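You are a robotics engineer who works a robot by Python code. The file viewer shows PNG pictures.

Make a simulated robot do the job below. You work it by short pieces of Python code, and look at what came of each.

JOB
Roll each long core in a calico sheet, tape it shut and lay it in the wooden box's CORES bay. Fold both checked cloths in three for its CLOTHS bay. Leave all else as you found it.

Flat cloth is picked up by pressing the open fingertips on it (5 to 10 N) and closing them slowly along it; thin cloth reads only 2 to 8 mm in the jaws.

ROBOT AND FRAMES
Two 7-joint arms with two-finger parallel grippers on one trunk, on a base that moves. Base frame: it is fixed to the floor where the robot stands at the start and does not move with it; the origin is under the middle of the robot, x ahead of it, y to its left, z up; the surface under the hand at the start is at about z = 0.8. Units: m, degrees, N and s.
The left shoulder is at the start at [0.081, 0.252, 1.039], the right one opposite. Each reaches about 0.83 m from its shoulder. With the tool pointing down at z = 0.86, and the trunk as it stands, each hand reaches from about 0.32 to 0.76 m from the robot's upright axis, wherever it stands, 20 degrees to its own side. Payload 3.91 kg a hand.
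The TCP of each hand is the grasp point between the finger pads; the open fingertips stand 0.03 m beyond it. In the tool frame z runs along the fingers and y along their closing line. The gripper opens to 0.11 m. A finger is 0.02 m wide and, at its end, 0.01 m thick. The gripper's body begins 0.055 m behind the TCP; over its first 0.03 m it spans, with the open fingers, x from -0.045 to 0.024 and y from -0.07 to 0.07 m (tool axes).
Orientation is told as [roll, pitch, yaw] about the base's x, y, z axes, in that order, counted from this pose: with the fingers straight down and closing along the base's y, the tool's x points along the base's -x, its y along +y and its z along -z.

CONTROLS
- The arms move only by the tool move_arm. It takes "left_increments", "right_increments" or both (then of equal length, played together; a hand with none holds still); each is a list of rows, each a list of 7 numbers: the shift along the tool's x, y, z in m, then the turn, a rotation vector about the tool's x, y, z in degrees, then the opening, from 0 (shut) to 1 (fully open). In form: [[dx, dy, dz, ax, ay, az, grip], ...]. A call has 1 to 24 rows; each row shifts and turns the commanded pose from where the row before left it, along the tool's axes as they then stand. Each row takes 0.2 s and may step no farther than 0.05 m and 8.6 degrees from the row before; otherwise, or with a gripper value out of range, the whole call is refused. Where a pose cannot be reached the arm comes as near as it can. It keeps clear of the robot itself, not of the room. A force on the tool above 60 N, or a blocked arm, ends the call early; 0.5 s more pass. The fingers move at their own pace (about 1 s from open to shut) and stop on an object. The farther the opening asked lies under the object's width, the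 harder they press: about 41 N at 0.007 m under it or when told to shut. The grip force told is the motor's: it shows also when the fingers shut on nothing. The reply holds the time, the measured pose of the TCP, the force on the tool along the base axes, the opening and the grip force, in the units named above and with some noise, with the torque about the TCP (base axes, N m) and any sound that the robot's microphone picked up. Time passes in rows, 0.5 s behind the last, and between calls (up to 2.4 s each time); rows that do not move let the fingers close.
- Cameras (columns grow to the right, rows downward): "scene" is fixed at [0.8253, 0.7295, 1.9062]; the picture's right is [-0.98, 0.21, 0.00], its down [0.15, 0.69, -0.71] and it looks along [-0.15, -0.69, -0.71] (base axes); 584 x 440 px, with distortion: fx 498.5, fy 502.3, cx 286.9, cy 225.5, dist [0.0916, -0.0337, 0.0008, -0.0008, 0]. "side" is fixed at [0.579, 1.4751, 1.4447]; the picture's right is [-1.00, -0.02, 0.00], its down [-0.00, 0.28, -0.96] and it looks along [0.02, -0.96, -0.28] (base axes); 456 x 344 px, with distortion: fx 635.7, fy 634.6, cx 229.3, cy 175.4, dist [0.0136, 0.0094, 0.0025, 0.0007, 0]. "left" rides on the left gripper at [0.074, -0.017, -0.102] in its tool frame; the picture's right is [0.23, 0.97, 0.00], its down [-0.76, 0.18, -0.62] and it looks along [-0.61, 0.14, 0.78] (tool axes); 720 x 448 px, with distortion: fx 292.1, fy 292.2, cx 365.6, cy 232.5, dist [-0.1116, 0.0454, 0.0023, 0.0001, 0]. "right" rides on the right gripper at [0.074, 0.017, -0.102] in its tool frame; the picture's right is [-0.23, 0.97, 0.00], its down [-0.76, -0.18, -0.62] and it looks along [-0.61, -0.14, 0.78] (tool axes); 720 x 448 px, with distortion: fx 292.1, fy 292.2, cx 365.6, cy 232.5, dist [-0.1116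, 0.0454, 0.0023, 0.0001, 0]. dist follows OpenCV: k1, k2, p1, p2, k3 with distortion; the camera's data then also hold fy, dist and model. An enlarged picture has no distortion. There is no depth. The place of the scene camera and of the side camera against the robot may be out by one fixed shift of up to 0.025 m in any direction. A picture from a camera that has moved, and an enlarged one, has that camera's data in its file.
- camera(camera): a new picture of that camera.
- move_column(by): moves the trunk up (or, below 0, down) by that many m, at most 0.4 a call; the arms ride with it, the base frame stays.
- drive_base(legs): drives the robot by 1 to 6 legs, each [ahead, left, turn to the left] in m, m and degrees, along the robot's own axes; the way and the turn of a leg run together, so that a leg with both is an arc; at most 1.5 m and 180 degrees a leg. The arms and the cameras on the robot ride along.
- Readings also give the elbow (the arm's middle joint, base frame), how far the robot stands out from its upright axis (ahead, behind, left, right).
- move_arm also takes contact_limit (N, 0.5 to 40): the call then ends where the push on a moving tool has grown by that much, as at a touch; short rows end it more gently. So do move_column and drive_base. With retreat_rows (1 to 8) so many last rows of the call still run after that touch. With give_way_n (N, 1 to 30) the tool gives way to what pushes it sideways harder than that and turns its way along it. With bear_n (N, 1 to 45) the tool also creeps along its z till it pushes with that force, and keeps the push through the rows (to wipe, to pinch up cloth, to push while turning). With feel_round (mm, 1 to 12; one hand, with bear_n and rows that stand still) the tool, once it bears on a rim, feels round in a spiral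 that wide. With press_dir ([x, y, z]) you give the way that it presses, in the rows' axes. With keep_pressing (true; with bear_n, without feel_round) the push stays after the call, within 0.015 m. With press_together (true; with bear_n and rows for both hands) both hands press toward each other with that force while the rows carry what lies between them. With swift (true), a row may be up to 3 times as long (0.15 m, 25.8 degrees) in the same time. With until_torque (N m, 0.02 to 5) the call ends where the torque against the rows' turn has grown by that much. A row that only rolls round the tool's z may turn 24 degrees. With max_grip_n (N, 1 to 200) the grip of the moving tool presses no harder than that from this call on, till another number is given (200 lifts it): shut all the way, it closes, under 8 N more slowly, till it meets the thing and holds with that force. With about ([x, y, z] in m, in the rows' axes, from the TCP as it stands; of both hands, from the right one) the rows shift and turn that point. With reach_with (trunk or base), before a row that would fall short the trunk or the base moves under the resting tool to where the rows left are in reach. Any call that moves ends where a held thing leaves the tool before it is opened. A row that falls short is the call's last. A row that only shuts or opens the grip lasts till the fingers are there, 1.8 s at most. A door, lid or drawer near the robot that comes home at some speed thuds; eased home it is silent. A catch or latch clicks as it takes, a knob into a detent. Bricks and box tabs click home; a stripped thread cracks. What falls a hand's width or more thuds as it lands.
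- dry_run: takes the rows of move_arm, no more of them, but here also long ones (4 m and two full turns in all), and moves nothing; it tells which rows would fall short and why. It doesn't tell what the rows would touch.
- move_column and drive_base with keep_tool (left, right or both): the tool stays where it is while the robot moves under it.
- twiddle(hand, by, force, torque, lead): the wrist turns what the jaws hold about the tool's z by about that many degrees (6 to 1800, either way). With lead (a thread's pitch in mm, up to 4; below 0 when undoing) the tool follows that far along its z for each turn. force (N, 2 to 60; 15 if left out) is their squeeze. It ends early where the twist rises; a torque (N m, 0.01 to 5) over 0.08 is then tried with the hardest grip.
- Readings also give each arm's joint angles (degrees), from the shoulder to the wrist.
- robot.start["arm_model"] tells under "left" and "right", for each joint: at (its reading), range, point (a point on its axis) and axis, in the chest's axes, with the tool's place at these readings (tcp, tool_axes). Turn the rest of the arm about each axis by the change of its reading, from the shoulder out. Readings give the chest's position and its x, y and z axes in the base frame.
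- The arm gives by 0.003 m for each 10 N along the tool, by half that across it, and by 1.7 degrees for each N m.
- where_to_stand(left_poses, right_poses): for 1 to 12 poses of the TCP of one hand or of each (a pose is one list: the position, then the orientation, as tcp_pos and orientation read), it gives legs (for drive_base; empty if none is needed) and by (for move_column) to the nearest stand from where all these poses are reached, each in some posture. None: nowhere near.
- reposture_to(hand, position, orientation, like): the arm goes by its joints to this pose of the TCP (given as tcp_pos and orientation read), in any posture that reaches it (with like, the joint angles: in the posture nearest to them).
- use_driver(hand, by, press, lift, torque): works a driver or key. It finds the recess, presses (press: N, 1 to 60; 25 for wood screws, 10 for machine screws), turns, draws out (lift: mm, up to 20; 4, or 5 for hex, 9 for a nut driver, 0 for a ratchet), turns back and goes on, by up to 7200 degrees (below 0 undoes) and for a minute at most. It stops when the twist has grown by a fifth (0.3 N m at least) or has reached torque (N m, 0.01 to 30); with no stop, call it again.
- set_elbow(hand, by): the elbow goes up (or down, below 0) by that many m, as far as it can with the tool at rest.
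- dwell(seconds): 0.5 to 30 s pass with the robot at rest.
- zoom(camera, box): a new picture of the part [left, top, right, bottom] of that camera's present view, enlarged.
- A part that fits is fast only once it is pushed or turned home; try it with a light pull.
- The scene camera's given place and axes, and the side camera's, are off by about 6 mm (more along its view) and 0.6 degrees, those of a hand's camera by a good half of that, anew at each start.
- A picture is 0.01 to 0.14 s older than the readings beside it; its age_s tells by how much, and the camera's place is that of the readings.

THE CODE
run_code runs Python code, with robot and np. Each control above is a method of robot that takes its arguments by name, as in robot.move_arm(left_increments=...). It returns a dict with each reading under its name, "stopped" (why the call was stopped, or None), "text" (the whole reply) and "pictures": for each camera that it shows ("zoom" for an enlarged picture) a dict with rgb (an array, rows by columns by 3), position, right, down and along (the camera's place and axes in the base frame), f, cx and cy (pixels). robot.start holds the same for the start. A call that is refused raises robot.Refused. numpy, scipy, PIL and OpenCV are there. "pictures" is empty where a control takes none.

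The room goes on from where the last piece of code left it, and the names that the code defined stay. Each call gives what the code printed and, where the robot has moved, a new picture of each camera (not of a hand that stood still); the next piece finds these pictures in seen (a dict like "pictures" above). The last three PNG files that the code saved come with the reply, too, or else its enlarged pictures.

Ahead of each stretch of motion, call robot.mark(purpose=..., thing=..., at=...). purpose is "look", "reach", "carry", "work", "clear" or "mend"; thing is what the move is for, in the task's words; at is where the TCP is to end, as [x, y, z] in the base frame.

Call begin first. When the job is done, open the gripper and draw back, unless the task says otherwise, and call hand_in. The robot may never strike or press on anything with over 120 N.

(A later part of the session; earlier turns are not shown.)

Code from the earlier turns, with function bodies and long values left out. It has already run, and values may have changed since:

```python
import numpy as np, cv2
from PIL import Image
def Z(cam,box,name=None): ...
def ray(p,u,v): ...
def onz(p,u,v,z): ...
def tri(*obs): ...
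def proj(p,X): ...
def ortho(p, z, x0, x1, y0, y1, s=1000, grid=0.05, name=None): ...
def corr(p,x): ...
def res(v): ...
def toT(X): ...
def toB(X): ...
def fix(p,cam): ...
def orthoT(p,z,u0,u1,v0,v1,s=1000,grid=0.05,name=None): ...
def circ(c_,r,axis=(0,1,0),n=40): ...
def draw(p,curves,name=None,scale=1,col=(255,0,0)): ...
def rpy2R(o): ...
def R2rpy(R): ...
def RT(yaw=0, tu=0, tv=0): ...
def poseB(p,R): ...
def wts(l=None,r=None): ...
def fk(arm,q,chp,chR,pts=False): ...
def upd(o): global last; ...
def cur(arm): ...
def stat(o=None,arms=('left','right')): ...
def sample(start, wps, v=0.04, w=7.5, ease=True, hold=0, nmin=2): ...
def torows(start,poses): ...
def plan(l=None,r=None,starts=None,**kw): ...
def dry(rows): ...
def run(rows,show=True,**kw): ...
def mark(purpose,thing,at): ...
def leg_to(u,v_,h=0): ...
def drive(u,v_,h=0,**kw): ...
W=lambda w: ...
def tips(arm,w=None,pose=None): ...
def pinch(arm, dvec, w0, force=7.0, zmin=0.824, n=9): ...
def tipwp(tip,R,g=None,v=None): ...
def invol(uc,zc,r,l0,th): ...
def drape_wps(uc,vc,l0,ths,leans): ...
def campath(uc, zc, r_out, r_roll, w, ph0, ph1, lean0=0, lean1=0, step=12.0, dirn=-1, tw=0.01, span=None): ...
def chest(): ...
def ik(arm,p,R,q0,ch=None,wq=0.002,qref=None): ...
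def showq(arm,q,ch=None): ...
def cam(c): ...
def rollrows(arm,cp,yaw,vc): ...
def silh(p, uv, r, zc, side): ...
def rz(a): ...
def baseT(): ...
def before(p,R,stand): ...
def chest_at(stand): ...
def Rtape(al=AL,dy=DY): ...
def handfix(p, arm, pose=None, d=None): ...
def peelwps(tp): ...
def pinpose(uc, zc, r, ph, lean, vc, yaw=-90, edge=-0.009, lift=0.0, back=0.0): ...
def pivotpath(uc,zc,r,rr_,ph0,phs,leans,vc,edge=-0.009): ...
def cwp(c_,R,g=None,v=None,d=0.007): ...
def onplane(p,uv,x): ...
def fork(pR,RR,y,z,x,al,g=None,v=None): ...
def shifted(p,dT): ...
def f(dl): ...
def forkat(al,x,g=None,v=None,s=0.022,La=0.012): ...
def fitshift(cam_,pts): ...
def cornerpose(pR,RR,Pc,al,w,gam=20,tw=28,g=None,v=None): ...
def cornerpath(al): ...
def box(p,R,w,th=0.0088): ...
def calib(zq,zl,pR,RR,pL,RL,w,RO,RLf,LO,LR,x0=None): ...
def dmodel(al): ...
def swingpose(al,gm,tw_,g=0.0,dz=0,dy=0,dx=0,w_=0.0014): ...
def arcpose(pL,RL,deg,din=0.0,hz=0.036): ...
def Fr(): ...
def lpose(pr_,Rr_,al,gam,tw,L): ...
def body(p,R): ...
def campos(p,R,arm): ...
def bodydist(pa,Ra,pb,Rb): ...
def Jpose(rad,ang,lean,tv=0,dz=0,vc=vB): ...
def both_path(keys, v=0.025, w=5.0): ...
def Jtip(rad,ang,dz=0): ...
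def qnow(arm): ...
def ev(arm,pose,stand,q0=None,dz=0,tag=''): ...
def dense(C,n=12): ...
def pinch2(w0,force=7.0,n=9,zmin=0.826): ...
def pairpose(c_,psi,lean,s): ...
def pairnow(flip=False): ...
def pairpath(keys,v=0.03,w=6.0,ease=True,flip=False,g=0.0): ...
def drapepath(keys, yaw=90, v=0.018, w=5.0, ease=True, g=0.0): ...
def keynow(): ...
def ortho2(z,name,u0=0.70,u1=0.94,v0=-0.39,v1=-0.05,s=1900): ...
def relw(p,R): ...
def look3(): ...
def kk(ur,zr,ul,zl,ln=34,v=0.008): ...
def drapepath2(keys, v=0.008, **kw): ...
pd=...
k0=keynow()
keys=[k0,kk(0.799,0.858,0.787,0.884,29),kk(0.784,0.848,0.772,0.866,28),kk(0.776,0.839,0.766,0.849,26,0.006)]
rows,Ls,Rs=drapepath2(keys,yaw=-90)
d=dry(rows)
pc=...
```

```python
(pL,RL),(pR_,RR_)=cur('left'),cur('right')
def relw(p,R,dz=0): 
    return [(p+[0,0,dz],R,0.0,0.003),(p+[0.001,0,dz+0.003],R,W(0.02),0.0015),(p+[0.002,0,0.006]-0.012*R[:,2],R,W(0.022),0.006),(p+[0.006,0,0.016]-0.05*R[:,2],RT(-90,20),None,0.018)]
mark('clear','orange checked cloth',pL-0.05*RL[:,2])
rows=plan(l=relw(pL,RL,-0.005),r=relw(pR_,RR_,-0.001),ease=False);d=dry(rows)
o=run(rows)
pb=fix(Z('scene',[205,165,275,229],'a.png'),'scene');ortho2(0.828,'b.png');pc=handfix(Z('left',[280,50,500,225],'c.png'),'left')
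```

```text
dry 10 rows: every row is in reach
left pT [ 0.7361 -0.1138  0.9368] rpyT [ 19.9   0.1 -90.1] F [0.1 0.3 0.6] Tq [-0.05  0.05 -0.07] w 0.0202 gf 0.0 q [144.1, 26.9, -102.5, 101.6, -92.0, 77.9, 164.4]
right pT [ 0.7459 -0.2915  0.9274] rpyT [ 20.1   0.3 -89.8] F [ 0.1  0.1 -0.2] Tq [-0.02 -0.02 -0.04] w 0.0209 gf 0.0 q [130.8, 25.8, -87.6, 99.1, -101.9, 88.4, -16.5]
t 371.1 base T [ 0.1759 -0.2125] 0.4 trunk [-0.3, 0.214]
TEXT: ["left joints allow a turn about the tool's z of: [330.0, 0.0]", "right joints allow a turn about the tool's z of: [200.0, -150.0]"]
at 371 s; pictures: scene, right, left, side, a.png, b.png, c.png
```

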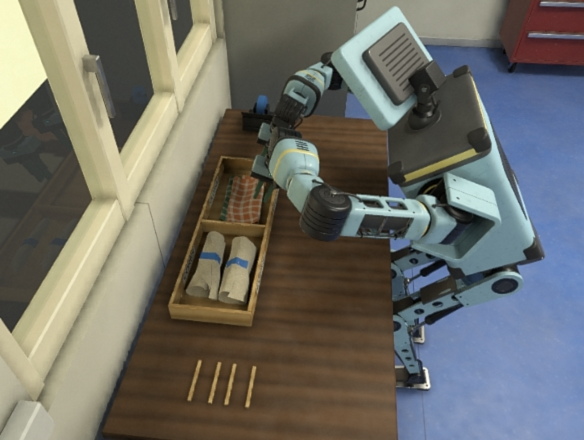

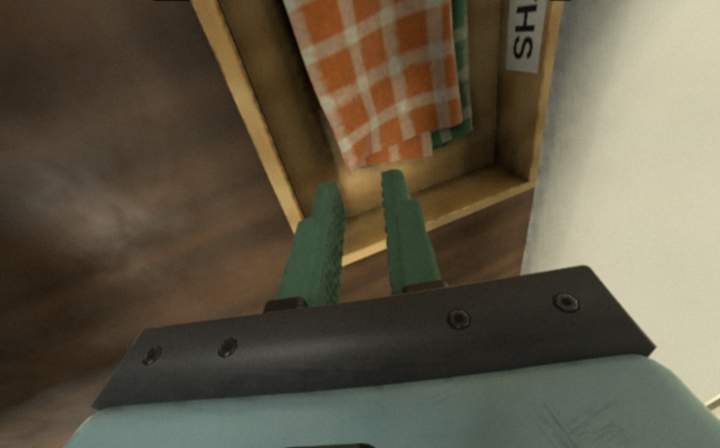

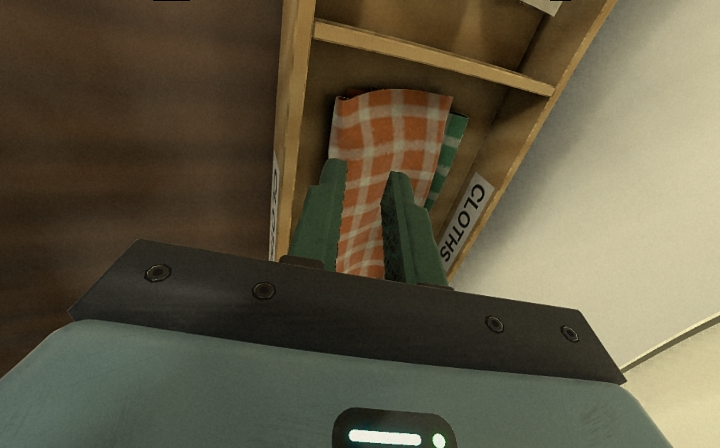

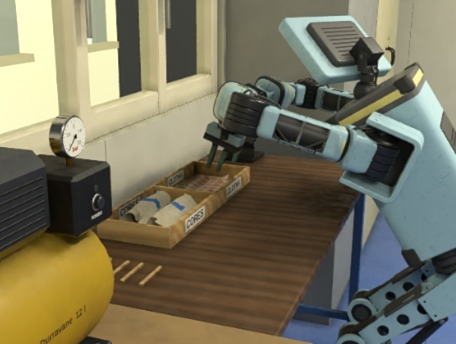

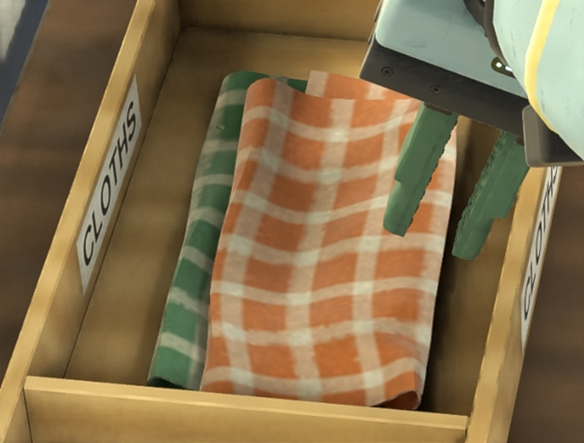

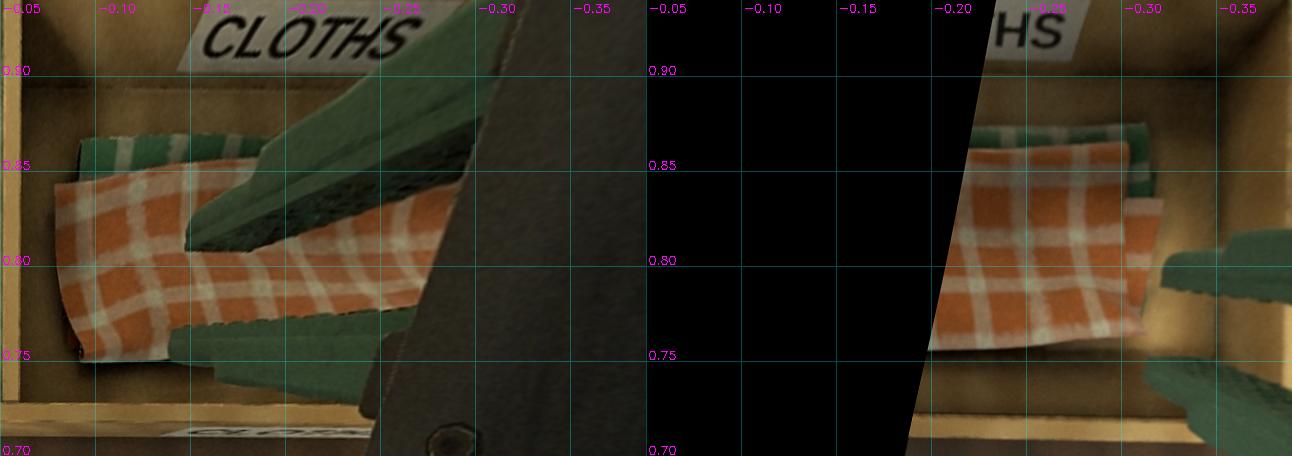

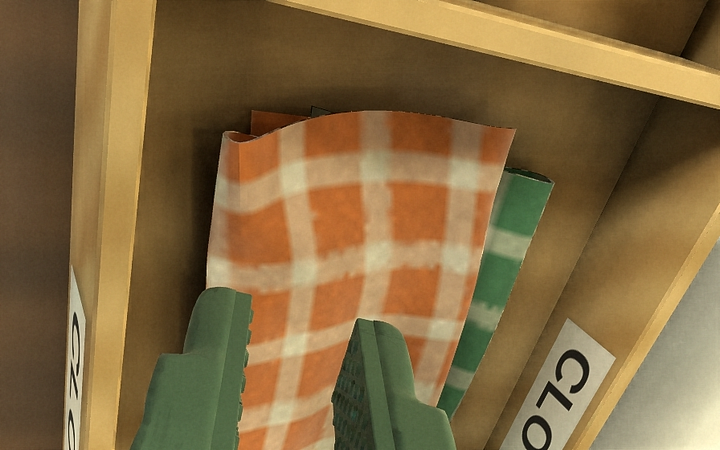

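```python
lw=[([0.70,-0.10,0.985],RT(-98,16),0.5),([0.575,-0.045,1.03],RT(-125,10),1.0)]
rw=[([0.705,-0.305,0.98],RT(-90,16),0.5),([0.575,-0.385,1.03],RT(-90,10),1.0)]
rows=plan(l=lw,r=rw,v=0.03);d=dry(rows)
if 'every row' in d['text']:
    mark('clear','wooden box',[0.575,-0.045,1.03])
    o=run(rows)
    pz=fix(Z('scene',[160,150,300,330]),'scene');Image.fromarray(pz['rgb']).save('a.png')
    pb=fix(Z('scene',[200,160,280,229]),'scene');orthoT(pb,0.826,0.70,0.94,-0.39,-0.05,s=2400,name='b.png')
    Z('side',[105,155,255,255],'c.png')
```

```text
dry 9 rows: every row is in reach
left pT [ 0.5755 -0.0455  1.0313] rpyT [   8.4    5.6 -124.6] F [0.2 0.4 0.3] Tq [-0.05  0.02 -0.04] w 0.11 gf 0.0 q [155.9, 44.2, -90.2, 124.9, -68.2, 93.2, 136.0]
right pT [ 0.5757 -0.384   1.031 ] rpyT [ 10.   -0.3 -90. ] F [-0.1  0.2 -0.2] Tq [-0.03 -0.02 -0.01] w 0.1096 gf 0.0 q [145.8, 45.3, -78.6, 125.6, -71.1, 101.4, -6.7]
t 373.4 base T [ 0.176  -0.2124] 0.4 trunk [-0.3, 0.214]
TEXT: ["left joints allow a turn about the tool's z of: [310.0, -40.0]", "right joints allow a turn about the tool's z of: [180.0, -170.0]"]
at 373 s; pictures: scene, right, left, side, a.png, b.png, c.png
```

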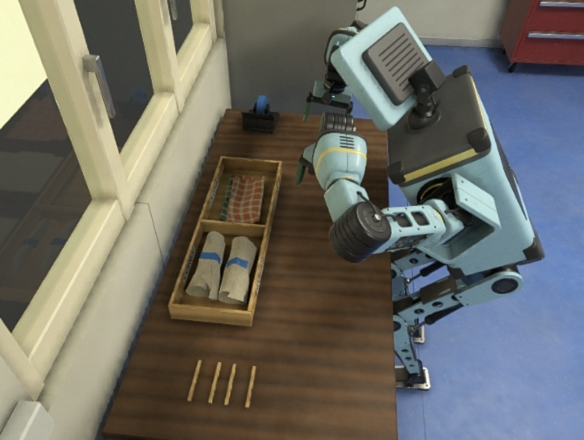

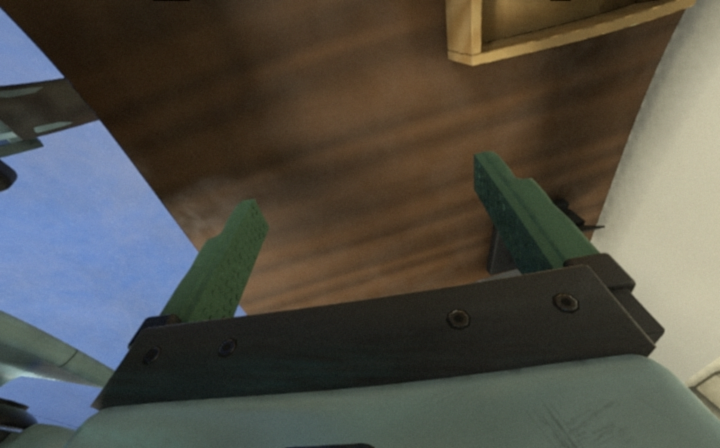

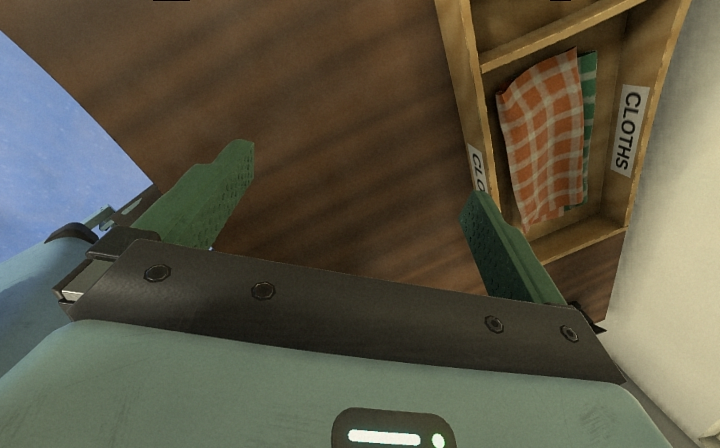

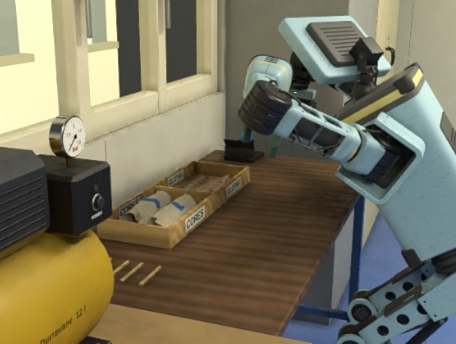

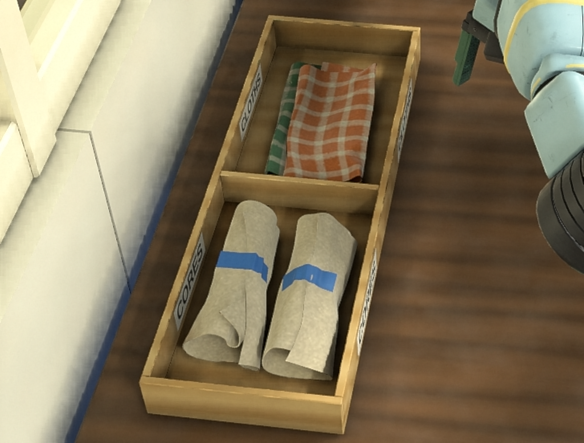

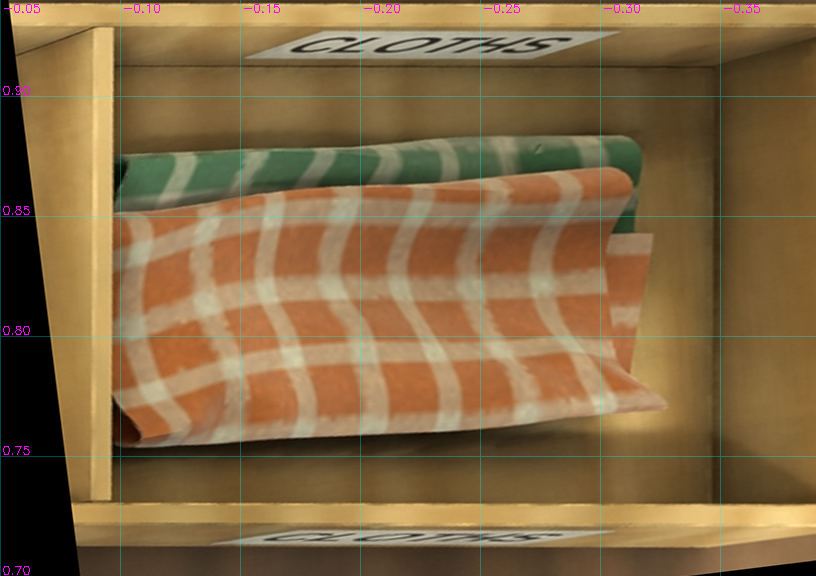

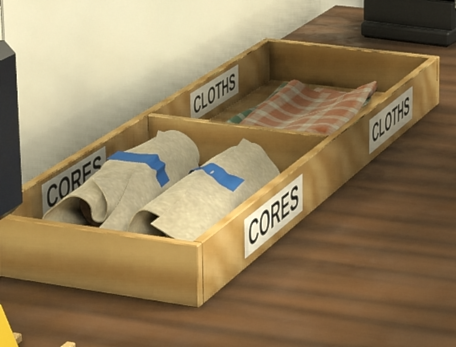

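```python
s0_=robot.start['pictures']['scene']['rgb'];s1_=cam('scene')['rgb']
Image.fromarray(np.hstack([s0_,s1_])).save('a.png')
Z('scene',[183,225,263,310],'b.png')
Z('left',[470,30,640,250],'c.png')
```

```text
at 373 s; pictures: a.png, b.png, c.png
```

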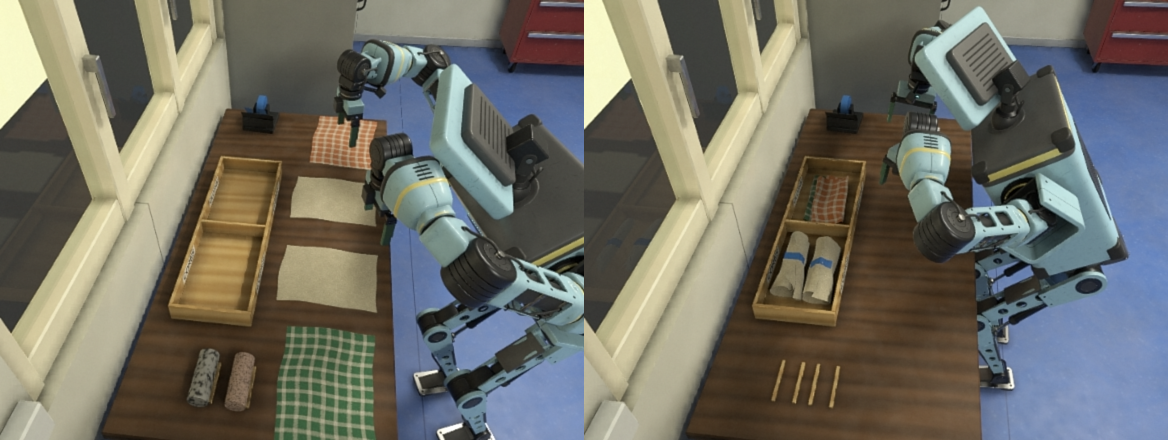

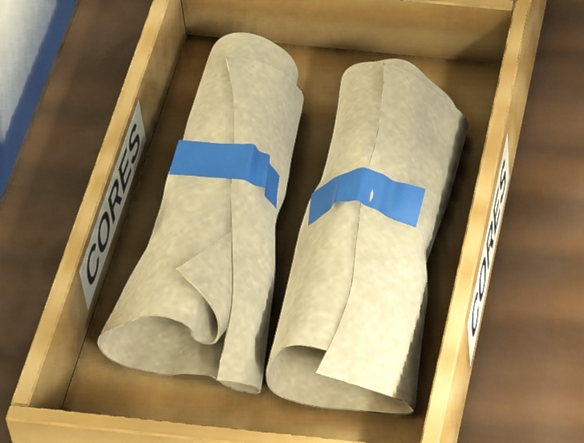

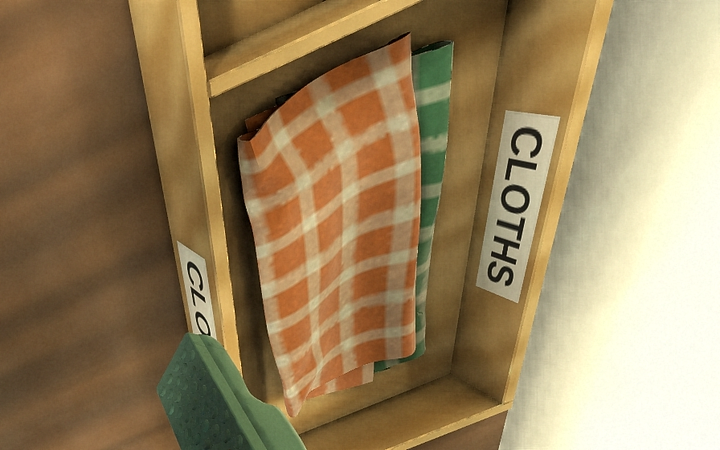

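Request:
hand_in()

```text
Handed in.
```

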